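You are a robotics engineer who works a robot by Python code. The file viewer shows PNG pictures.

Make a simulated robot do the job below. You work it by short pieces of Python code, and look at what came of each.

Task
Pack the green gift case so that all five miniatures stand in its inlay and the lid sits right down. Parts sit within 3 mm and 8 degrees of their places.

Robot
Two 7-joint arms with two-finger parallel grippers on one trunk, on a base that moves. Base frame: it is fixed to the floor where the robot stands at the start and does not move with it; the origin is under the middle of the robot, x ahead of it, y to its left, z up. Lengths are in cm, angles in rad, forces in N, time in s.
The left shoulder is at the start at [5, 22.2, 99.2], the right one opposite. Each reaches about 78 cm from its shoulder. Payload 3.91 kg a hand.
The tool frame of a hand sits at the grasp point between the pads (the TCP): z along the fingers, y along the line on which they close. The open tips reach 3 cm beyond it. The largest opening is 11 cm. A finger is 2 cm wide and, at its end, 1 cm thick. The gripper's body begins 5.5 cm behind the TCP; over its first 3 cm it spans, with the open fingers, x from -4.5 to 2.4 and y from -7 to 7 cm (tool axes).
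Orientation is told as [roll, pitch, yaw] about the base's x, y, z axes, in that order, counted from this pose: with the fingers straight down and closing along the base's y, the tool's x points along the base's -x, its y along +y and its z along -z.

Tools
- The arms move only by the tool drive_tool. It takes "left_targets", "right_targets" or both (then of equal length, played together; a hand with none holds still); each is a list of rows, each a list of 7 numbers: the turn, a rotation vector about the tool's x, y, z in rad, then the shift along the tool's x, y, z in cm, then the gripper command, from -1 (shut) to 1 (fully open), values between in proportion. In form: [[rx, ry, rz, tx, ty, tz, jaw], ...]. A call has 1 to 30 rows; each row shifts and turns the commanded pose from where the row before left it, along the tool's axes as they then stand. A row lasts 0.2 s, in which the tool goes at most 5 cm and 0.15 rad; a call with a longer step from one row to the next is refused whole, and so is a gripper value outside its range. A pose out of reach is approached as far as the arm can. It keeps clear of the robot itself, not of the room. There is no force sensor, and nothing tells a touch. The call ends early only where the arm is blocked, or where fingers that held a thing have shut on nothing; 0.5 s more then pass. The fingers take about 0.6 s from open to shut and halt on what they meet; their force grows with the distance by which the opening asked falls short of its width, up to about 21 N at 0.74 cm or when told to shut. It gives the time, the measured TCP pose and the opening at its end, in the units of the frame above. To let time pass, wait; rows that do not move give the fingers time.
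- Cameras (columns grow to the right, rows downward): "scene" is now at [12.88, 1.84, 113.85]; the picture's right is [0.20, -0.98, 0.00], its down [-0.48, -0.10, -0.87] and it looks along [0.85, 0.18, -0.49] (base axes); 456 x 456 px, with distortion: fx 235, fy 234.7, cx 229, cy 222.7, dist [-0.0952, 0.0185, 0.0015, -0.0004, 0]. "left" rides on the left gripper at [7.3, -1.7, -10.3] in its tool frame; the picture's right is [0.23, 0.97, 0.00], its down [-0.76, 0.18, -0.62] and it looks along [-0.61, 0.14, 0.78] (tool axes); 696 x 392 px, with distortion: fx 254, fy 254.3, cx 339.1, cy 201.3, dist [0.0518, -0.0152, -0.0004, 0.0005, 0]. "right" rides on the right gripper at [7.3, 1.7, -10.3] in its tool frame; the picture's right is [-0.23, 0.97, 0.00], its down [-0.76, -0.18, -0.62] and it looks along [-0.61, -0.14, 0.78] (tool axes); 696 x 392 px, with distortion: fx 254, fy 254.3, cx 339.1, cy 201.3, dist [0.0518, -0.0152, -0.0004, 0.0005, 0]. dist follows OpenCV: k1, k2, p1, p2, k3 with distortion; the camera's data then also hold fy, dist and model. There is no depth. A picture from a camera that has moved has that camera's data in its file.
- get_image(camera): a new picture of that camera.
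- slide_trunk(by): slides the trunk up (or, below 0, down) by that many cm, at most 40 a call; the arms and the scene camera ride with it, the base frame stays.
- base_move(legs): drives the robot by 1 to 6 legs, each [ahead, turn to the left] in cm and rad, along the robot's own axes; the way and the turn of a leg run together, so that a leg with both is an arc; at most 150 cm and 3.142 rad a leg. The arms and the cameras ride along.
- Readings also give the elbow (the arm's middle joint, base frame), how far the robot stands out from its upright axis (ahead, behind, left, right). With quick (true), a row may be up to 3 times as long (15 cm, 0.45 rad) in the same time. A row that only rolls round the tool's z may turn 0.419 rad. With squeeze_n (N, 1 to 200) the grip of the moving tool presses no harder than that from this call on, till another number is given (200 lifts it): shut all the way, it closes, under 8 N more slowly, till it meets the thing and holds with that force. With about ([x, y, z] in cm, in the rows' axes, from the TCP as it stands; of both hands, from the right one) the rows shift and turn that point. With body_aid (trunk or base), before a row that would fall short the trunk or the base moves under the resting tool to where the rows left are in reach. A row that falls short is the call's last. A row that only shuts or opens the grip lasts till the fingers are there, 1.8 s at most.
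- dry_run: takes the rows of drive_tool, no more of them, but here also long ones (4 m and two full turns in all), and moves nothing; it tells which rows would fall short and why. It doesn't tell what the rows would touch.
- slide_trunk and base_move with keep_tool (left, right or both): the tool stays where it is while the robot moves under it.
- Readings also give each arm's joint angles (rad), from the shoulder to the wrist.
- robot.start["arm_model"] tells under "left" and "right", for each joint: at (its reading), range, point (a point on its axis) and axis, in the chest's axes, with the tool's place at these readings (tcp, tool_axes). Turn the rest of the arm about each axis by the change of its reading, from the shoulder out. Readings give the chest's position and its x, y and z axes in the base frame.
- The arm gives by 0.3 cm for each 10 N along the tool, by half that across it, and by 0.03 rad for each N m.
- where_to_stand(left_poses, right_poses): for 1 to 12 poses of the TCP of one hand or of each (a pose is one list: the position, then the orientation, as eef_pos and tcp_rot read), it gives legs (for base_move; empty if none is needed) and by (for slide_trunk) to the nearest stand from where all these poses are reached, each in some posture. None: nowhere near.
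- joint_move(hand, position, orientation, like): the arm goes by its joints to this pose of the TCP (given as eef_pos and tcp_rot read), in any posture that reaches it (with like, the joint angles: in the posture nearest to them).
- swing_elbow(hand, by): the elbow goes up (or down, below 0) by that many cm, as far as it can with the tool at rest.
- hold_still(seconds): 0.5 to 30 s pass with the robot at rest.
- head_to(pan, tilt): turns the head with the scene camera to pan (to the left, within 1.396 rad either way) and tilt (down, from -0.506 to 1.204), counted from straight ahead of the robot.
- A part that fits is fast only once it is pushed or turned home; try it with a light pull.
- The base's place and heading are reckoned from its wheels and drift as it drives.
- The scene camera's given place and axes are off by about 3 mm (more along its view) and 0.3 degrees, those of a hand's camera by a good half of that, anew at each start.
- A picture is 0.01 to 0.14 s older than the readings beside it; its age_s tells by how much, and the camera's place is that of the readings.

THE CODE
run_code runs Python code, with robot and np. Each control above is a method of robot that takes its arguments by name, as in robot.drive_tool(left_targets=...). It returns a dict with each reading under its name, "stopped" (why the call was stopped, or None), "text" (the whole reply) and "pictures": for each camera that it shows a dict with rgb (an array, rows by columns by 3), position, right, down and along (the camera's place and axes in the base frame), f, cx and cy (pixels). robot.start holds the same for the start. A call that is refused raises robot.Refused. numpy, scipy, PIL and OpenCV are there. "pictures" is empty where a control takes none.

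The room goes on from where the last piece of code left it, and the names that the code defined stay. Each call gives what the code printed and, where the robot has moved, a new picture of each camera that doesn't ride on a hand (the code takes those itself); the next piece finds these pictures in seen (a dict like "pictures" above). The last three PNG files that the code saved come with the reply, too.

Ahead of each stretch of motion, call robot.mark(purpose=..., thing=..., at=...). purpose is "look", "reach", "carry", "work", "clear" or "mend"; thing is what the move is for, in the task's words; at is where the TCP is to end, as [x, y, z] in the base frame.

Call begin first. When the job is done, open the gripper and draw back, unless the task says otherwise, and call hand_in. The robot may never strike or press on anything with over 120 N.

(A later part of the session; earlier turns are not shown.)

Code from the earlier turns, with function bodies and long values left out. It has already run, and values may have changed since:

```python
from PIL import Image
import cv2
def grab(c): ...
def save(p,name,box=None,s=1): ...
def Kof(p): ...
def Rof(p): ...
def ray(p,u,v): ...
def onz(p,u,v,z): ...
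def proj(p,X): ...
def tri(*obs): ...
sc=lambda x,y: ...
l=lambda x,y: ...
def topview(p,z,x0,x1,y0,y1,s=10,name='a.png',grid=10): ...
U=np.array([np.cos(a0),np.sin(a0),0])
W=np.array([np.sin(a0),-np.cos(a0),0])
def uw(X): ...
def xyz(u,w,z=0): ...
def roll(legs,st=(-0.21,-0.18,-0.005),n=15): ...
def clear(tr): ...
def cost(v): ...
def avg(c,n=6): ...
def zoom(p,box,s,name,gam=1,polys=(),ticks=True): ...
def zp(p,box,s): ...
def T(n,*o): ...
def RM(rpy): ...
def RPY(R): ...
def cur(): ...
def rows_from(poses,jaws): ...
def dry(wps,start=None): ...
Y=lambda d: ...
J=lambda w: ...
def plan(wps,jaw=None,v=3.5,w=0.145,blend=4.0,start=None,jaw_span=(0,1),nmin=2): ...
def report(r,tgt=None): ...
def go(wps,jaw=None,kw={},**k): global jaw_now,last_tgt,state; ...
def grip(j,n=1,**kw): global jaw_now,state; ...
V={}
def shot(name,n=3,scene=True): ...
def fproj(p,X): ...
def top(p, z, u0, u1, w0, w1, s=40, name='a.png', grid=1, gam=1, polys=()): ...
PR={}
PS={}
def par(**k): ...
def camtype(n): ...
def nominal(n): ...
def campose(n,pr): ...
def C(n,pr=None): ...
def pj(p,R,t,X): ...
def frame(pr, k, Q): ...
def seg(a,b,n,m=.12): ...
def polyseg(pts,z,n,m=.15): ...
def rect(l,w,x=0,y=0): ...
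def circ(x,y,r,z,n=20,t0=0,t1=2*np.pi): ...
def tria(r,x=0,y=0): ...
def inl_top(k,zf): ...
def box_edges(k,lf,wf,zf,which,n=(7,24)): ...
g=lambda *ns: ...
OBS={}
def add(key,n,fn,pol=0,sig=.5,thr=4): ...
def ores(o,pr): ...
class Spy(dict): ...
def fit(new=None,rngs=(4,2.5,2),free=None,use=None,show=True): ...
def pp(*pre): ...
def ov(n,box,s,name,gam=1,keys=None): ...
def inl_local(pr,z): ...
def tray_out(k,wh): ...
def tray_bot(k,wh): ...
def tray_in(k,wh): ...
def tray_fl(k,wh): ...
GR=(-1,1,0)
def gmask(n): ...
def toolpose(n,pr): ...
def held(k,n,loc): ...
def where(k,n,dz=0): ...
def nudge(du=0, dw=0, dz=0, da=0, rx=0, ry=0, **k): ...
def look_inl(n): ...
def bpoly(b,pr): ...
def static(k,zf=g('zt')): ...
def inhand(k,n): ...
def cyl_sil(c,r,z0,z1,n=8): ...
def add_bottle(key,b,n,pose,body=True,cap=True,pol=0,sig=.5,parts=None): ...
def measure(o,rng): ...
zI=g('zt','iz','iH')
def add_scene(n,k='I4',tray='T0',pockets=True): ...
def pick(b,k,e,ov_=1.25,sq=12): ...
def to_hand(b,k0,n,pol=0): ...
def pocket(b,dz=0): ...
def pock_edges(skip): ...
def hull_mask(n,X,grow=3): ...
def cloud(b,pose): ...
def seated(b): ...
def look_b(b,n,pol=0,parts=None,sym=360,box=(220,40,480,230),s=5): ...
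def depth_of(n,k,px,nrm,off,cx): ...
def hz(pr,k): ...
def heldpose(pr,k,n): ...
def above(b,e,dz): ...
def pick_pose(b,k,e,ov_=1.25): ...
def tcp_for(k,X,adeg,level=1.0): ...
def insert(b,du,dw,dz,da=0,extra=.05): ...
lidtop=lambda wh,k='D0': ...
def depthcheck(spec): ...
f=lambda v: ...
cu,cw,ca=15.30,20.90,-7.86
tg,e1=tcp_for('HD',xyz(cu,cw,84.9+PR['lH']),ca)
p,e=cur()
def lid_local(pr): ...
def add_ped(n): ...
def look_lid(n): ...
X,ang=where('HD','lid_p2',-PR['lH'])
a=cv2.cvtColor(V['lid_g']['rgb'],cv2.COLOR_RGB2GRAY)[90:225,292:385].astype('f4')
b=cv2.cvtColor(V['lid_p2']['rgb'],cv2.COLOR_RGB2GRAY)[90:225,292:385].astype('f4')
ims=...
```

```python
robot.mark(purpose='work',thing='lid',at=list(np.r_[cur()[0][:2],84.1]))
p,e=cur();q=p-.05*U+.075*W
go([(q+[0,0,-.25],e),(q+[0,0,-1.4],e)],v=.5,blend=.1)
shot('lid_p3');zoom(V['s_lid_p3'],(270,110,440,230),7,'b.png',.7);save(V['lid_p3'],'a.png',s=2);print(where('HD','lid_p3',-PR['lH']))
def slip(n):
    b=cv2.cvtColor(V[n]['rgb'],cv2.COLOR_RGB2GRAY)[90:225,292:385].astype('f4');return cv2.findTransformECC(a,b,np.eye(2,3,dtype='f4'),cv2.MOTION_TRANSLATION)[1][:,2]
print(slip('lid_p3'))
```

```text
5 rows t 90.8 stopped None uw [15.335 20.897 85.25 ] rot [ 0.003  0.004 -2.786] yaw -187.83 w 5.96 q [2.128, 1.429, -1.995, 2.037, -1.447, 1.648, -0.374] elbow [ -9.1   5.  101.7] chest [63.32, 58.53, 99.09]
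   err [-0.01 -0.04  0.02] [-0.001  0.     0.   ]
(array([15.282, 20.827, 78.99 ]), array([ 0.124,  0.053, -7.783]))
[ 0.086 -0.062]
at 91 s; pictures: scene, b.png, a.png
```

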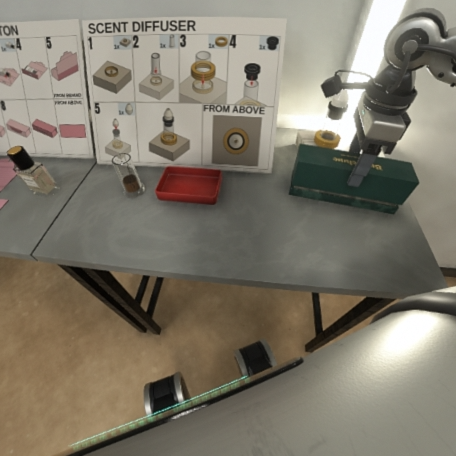

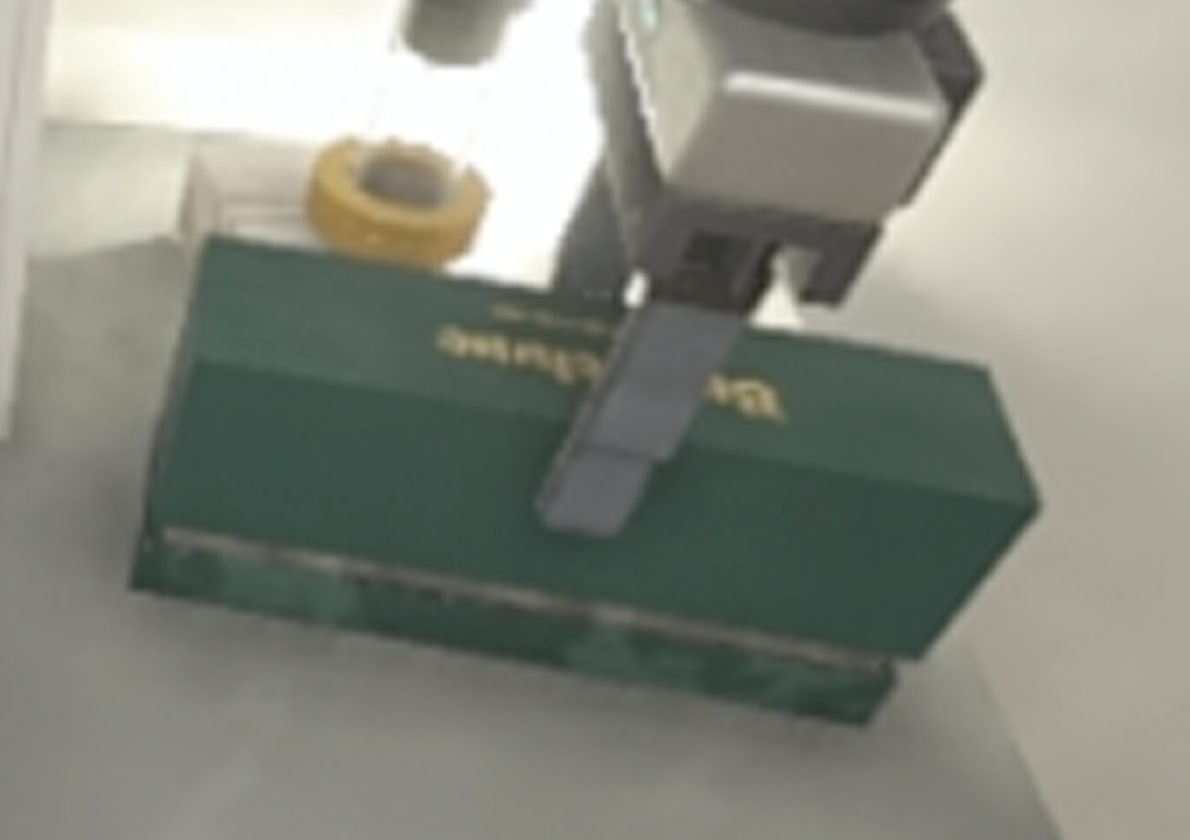

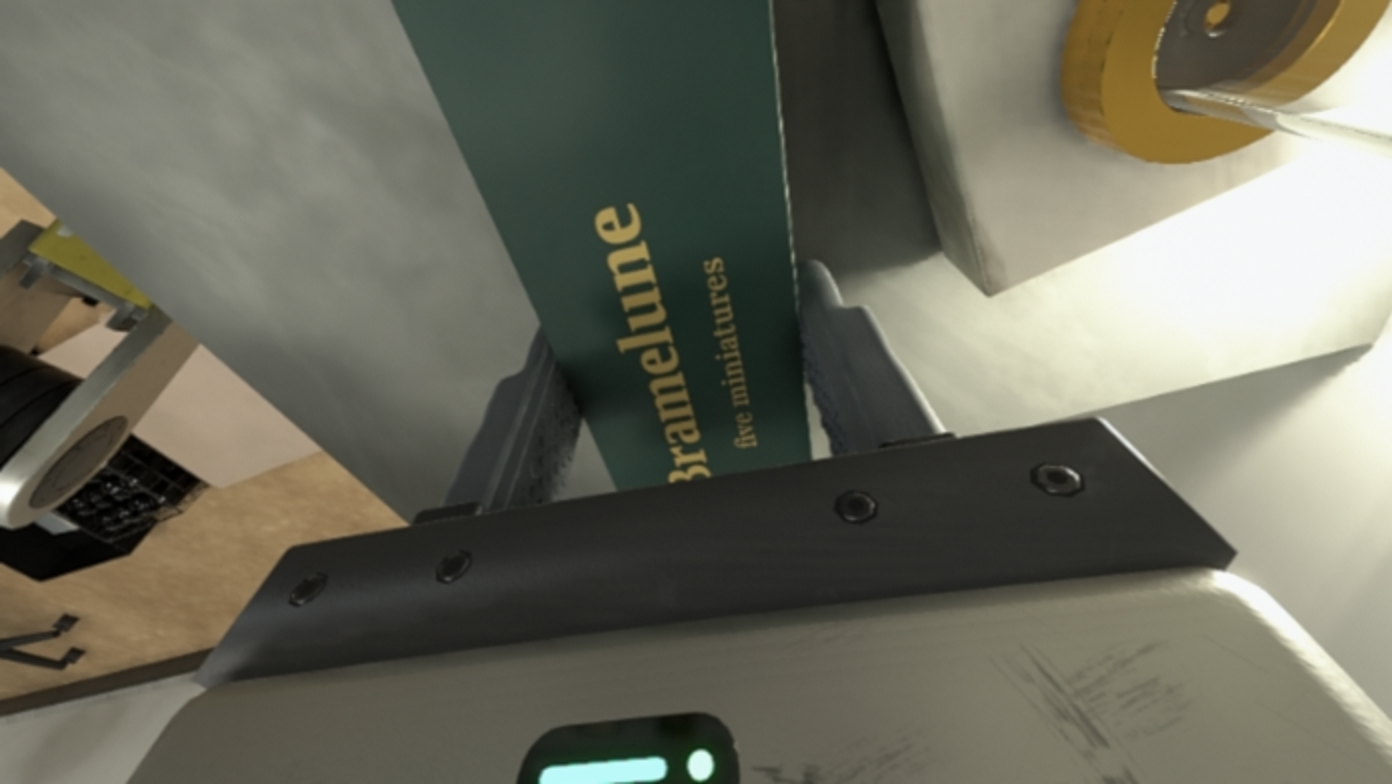

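```python
nudge(0,.04,-1.6,v=.55)
shot('lid_in');zoom(V['s_lid_in'],(270,110,440,230),7,'b.png',.6);print(where('HD','lid_in',-PR['lH']),PR['zt']+PR['tH'],slip('lid_in'))
```

```text
5 rows t 92.0 stopped None uw [15.488 20.866 84.4  ] rot [ 0.004  0.004 -2.786] yaw -187.83 w 5.96 q [2.103, 1.428, -1.998, 2.037, -1.461, 1.621, -0.372] elbow [ -8.9   5.3 101.6] chest [63.23, 58.76, 99.21]
   err [ 0.15 -0.07  0.75] [ 0.001  0.    -0.   ]
(array([15.36 , 20.849, 78.1  ]), array([ 0.028, -0.01 , -7.802])) 77.87017239233552 [ 0.085 -0.078]
at 92 s; pictures: scene, b.png
```

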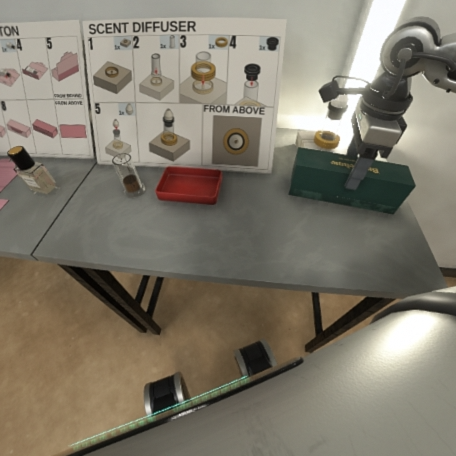

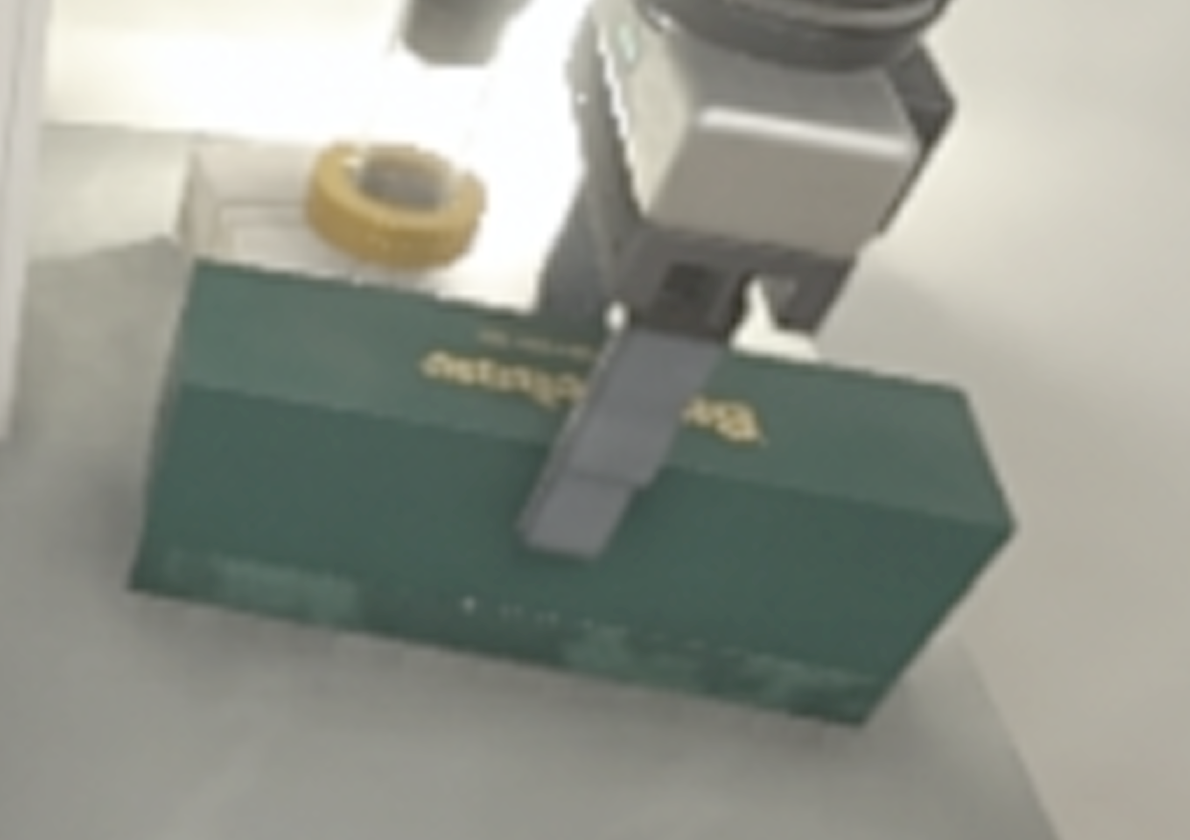

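```python
def side(n,y,x0,x1,z0,z1,s=60,gam=.5,k='T0'):
    xs=x1-np.arange(int((x1-x0)*s))/s;zs=z1-np.arange(int((z1-z0)*s))/s;Z,X=np.meshgrid(zs,xs,indexing='ij')
    q=fproj(C(n),frame(PR,k,np.stack([X.ravel(),0*X.ravel()+y,Z.ravel()+PR['zt']],1))).astype('f4')
    im=cv2.remap(V[n]['rgb'],q[:,0].reshape(X.shape),q[:,1].reshape(X.shape),cv2.INTER_CUBIC);im=(255*(im/255.)**gam).astype('u1')
    for z in np.arange(0,z1,.5):
        i=int(round((z1-z)*s))
        for j in range(0,im.shape[1],200): cv2.line(im,(j,i),(j+15,i),(255,0,0),1)
        cv2.putText(im,'%g'%z,(18,i+4),0,.4,(255,0,0),1)
    return im
add('T0b','s_lid_in',tray_bot('T0',[0,1]));add('HD','s_lid_in',held('HD','lid_in',lambda pr:(lambda t,b,v:t[1:3]+v)(*lid_local(pr))),sig=.8);add_ped('lid_in');fit(new=['s_lid_in','lid_in'],rngs=(2,1.5))
print(where('HD','lid_in',-PR['lH']),PR['zt'],toolpose('lid_in',PR)[1][2]-toolpose('lid_g',PR)[1][2])
Image.fromarray(np.vstack([side(n,2.98,-11.5,11.5,-.4,3.0,55) for n in ['lid_g','lid_h','ora_h','s_lid_p2','s_lid_p3','s_lid_in']])).save('a.png')
```

```text
('T0b', 's_lid_in') 31 med|r| 0.10; ('HD', 's_lid_in') 53 med|r| 0.11; ('PEt', 'lid_in') 16 med|r| 0.09; ('PEb', 'lid_in') 20 med|r| 0.11; 
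(array([15.385, 20.858, 78.111]), array([ 0.03 ,  0.021, -7.78 ])) 75.98488808926668 2.1513631383298417
at 92 s; pictures: a.png
```

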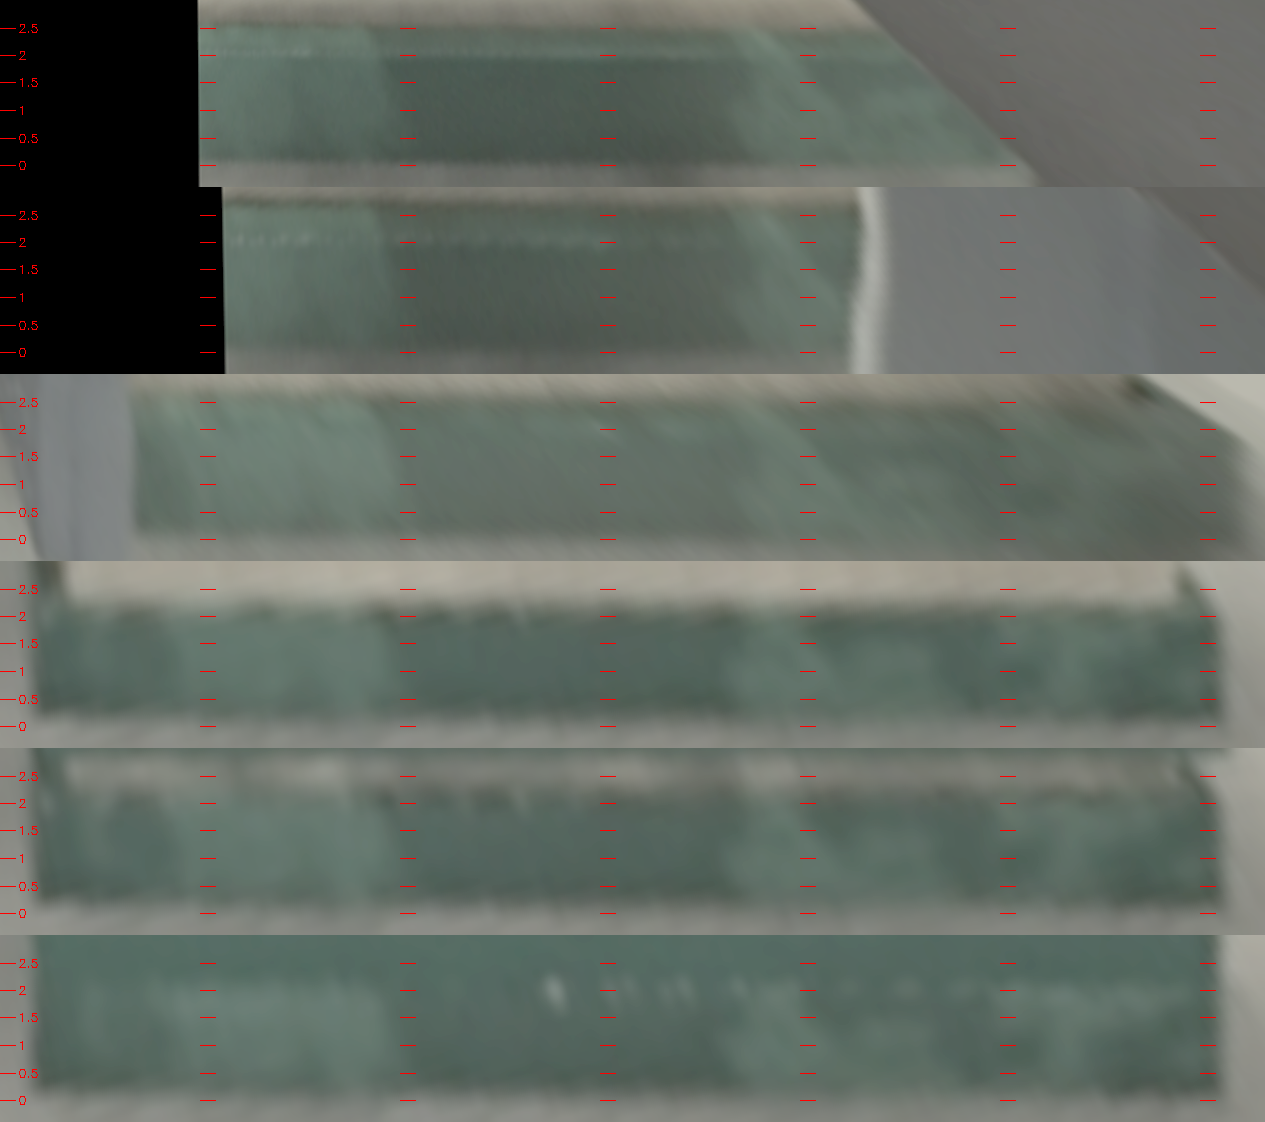

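```python
cmd=last_tgt.copy()
go([(cmd[:3]+[0,0,-.35],cmd[3:])],start=(cmd[:3],cmd[3:]),v=.4)
shot('lid_in2');add_ped('lid_in2');add('T0b','s_lid_in2',tray_bot('T0',[0,1]));add('HD','s_lid_in2',held('HD','lid_in2',lambda pr:(lambda t,b,v:t[1:3]+v)(*lid_local(pr))),sig=.8)
fit(new=['s_lid_in2','lid_in2'],rngs=(2,1.5));print(where('HD','lid_in2',-PR['lH']),where('HD','lid_in',-PR['lH']),PR['zt'],slip('lid_in2'))
G=lambda n:cv2.cvtColor(V[n]['rgb'],cv2.COLOR_RGB2GRAY)[5:160,470:690].astype('f4')
print(cv2.findTransformECC(G('lid_in'),G('lid_in2'),np.eye(2,3,dtype='f4'),cv2.MOTION_TRANSLATION)[1][:,2])
```

```text
3 rows t 92.9 stopped None uw [15.563 20.917 84.26 ] rot [ 0.003  0.006 -2.786] yaw -187.83 w 6.01 q [2.096, 1.426, -1.998, 2.035, -1.463, 1.616, -0.374] elbow [ -8.5   5.  101.4] chest [63.21, 58.81, 99.19]
   err [ 0.23 -0.02  0.96] [ 0.     0.002 -0.   ]
('PEt', 'lid_in2') 15 med|r| 0.08; ('PEb', 'lid_in2') 20 med|r| 0.06; ('T0b', 's_lid_in2') 31 med|r| 0.12; ('HD', 's_lid_in2') 54 med|r| 0.29; 
(array([15.472, 20.836, 78.01 ]), array([ 0.175,  0.036, -7.813])) (array([15.373, 20.859, 78.117]), array([ 0.039,  0.067, -7.766])) 75.98401715900091 [0.096 2.705]
[2.32  2.103]
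at 93 s; pictures: scene
```

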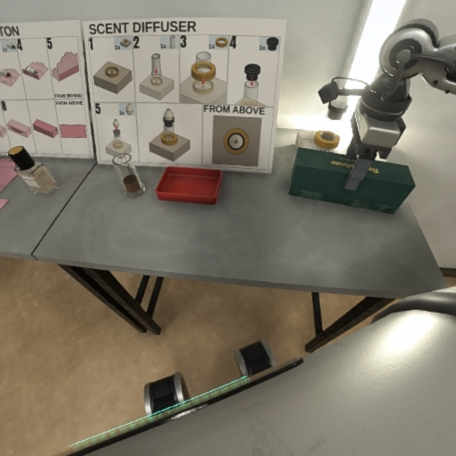

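```python
for k in [k for k in OBS if k[1]=='s_lid_in2' and k[0]=='HD']: del OBS[k]
end=xyz(24,5,93)
robot.mark(purpose='clear',thing='lid',at=list(end))
cmd=last_tgt.copy()
state=robot.drive_tool(right_targets=[[0,0,0,0,0,-.45,-1],[0,0,0,0,0,-.45,-1],[0,0,0,0,0,0,J(8)]]);jaw_now=J(8);report(state)
p,e=cur()
go([(np.r_[p[:2],92.5],e),(end,e)],blend=3,jaw=1.0,jaw_span=(.3,1))
shot('end');save(V['end'],'a.png',s=2);zoom(V['s_end'],(270,110,440,230),7,'b.png',.6);
```

```text
t 93.8 stopped None uw [15.495 20.937 84.19 ] rot [ 0.003  0.006 -2.788] yaw -187.94 w 7.97 q [2.155, 1.426, -2.068, 2.042, -1.461, 1.604, -0.37] elbow [ -8.9   5.2 101.8] chest [63.31, 58.64, 99.36]
9 rows t 96.0 stopped None uw [23.959  4.983 92.96 ] rot [ 0.002  0.005 -2.789] yaw -188.0 w 10.96 q [2.381, 1.166, -1.827, 2.443, -0.998, 1.651, 0.295] elbow [ -4.6   7.5 108.5] chest [63.2, 58.68, 99.07]
   err [-0.04 -0.02 -0.04] [-0.001 -0.001 -0.001]
at 96 s; pictures: scene, a.png, b.png
```

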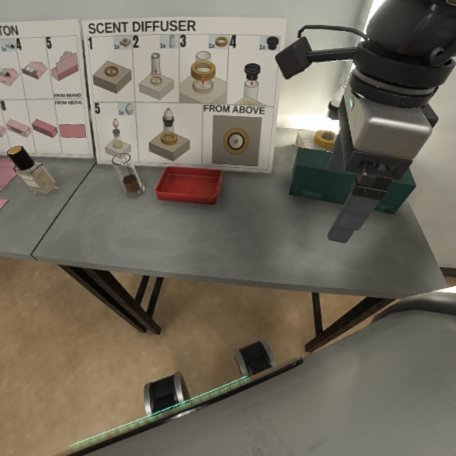

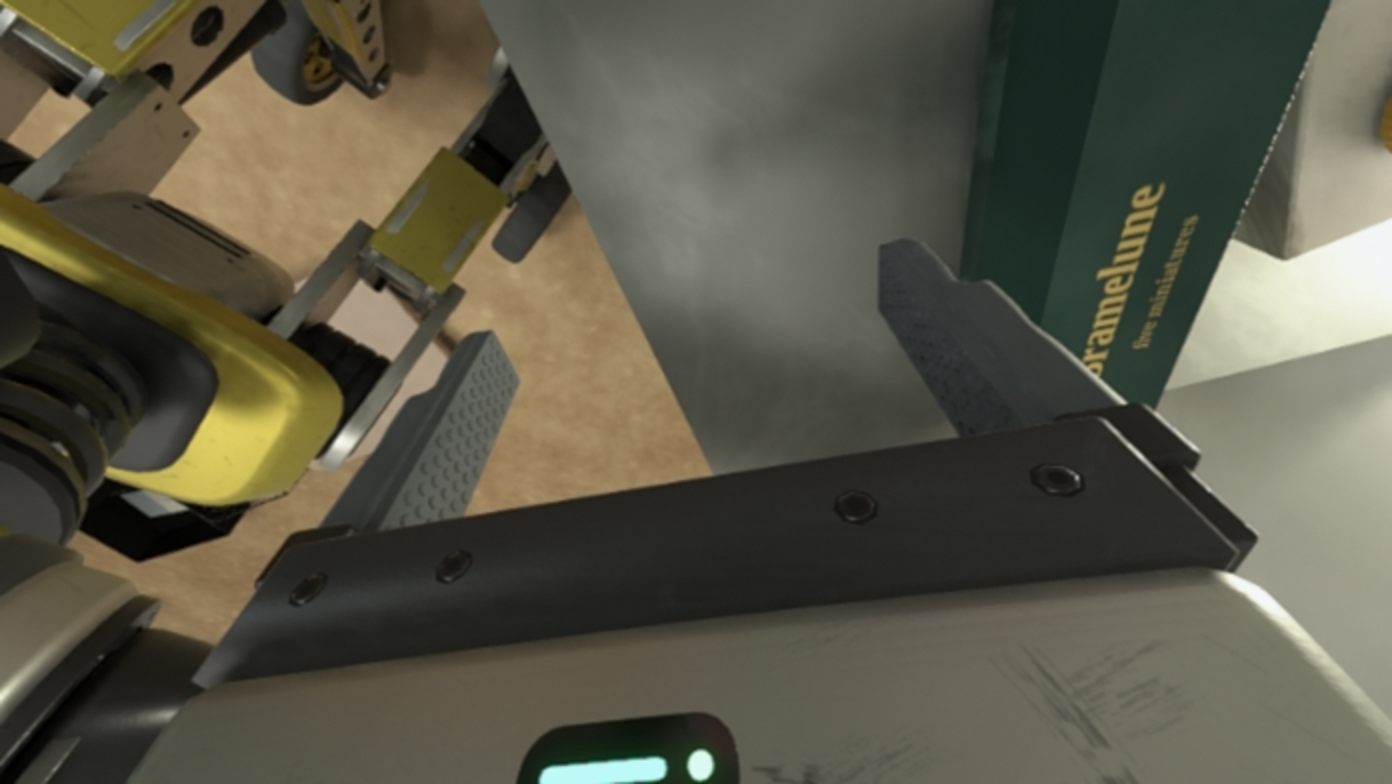

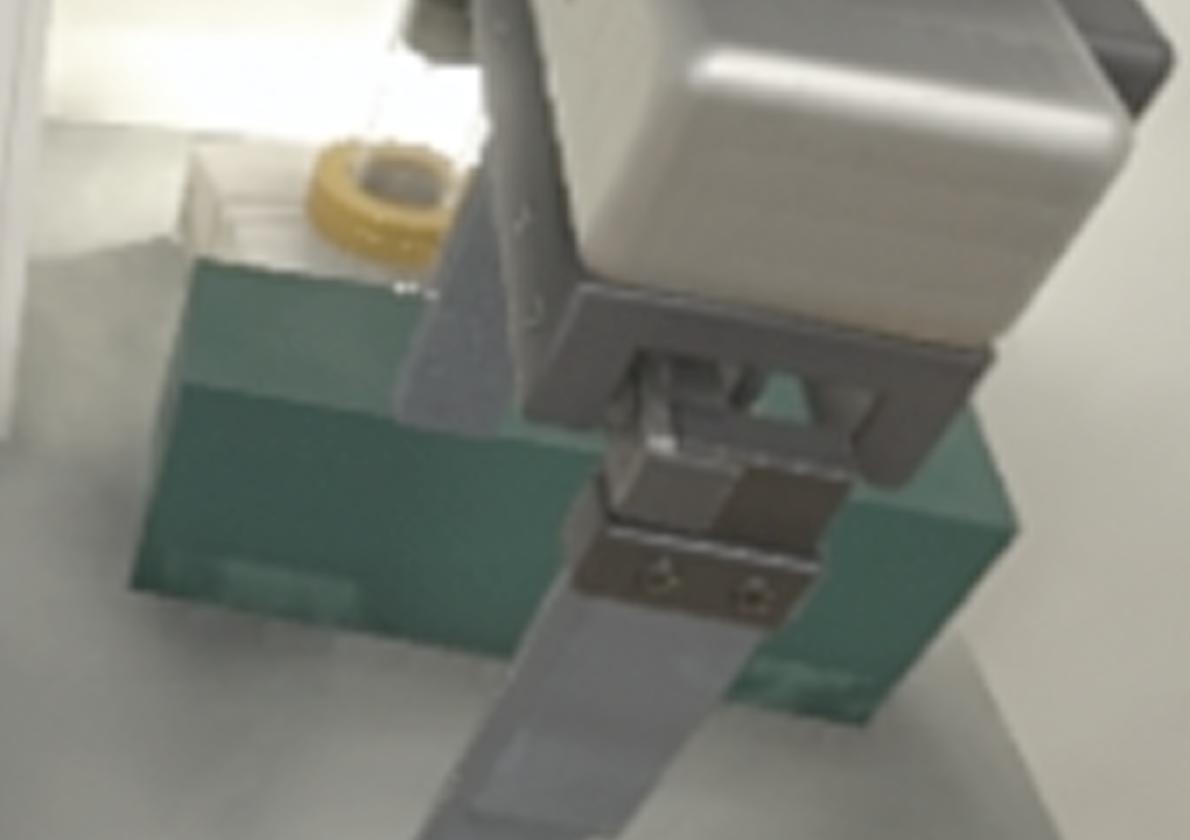

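```python
par(D9u=(15.35,.5),D9w=(20.88,.5),D9a=(-7.8,1),D9z=(2.05,.5))
V['s_end']['mask']=[[(324,174),(343,175),(353,178),(328,230),(366,230),(392,200),(402,182),(416,160),(440,110),(332,110)]]
zf=g('zt','lH','D9z')
add('D9','end',box_edges('D9',g('lL'),g('lW'),zf,[1,3],(9,30)),thr=2);add('T0b','end',tray_bot('T0',[1]),pol=GR,thr=1.5);add_ped('end');del OBS['PEb','end']
add('D9','s_end',lambda pr:box_edges('D9',g('lL'),g('lW'),zf,[1,2,3],(9,30))(pr)+[frame(pr,'D9',seg([s*pr['lL']/2,-s*pr['lW']/2,zf(pr)],[s*pr['lL']/2,-s*pr['lW']/2,zf(pr)-pr['lH']],9)) for s in(1,-1)],sig=.8);add('T0b','s_end',tray_bot('T0',[0,1]))
fit(new=['end','s_end'],rngs=(2.5,1.5));pp('D9','T0')
Image.fromarray(side('end',2.98,-11.5,11.5,-.4,8.5,55)).save('a.png')
```

```text
('D9', 'end') 33 med|r| 0.09; ('T0b', 'end') 12 med|r| 0.27; ('PEt', 'end') 7 med|r| 0.02; ('D9', 's_end') 43 med|r| 0.07; ('T0b', 's_end') 21 med|r| 0.15; 
D9u=15.396(0.063) D9w=20.870(0.045) D9a=-7.781(0.129) D9z=2.117(0.049)
T0u=15.281(0.022) T0w=20.900(0.017) T0a=-7.833(0.066)
at 96 s; pictures: a.png
```

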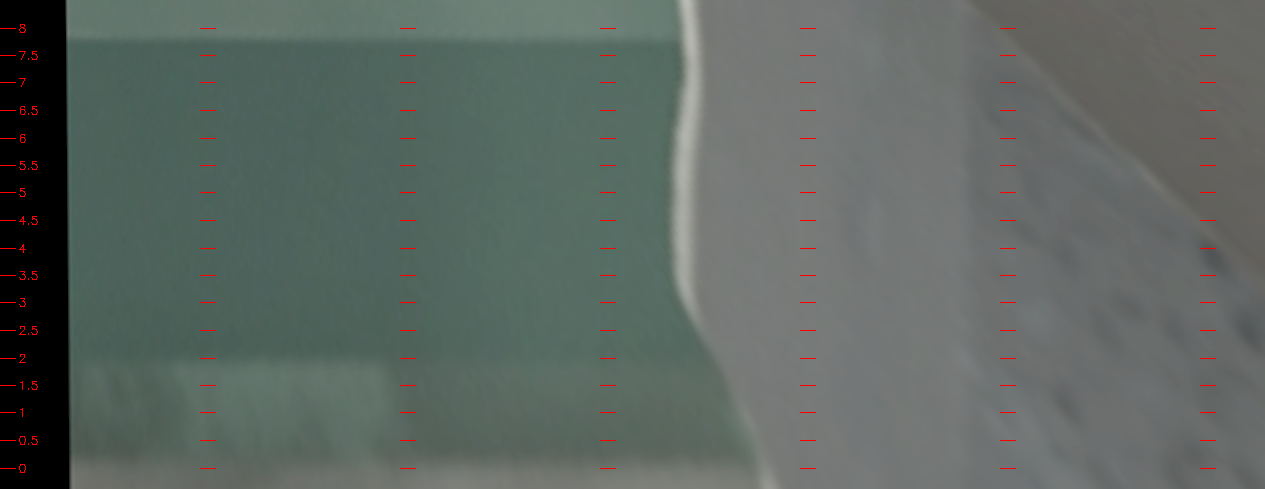

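Request:
hand_in()

```text
Handed in.
```

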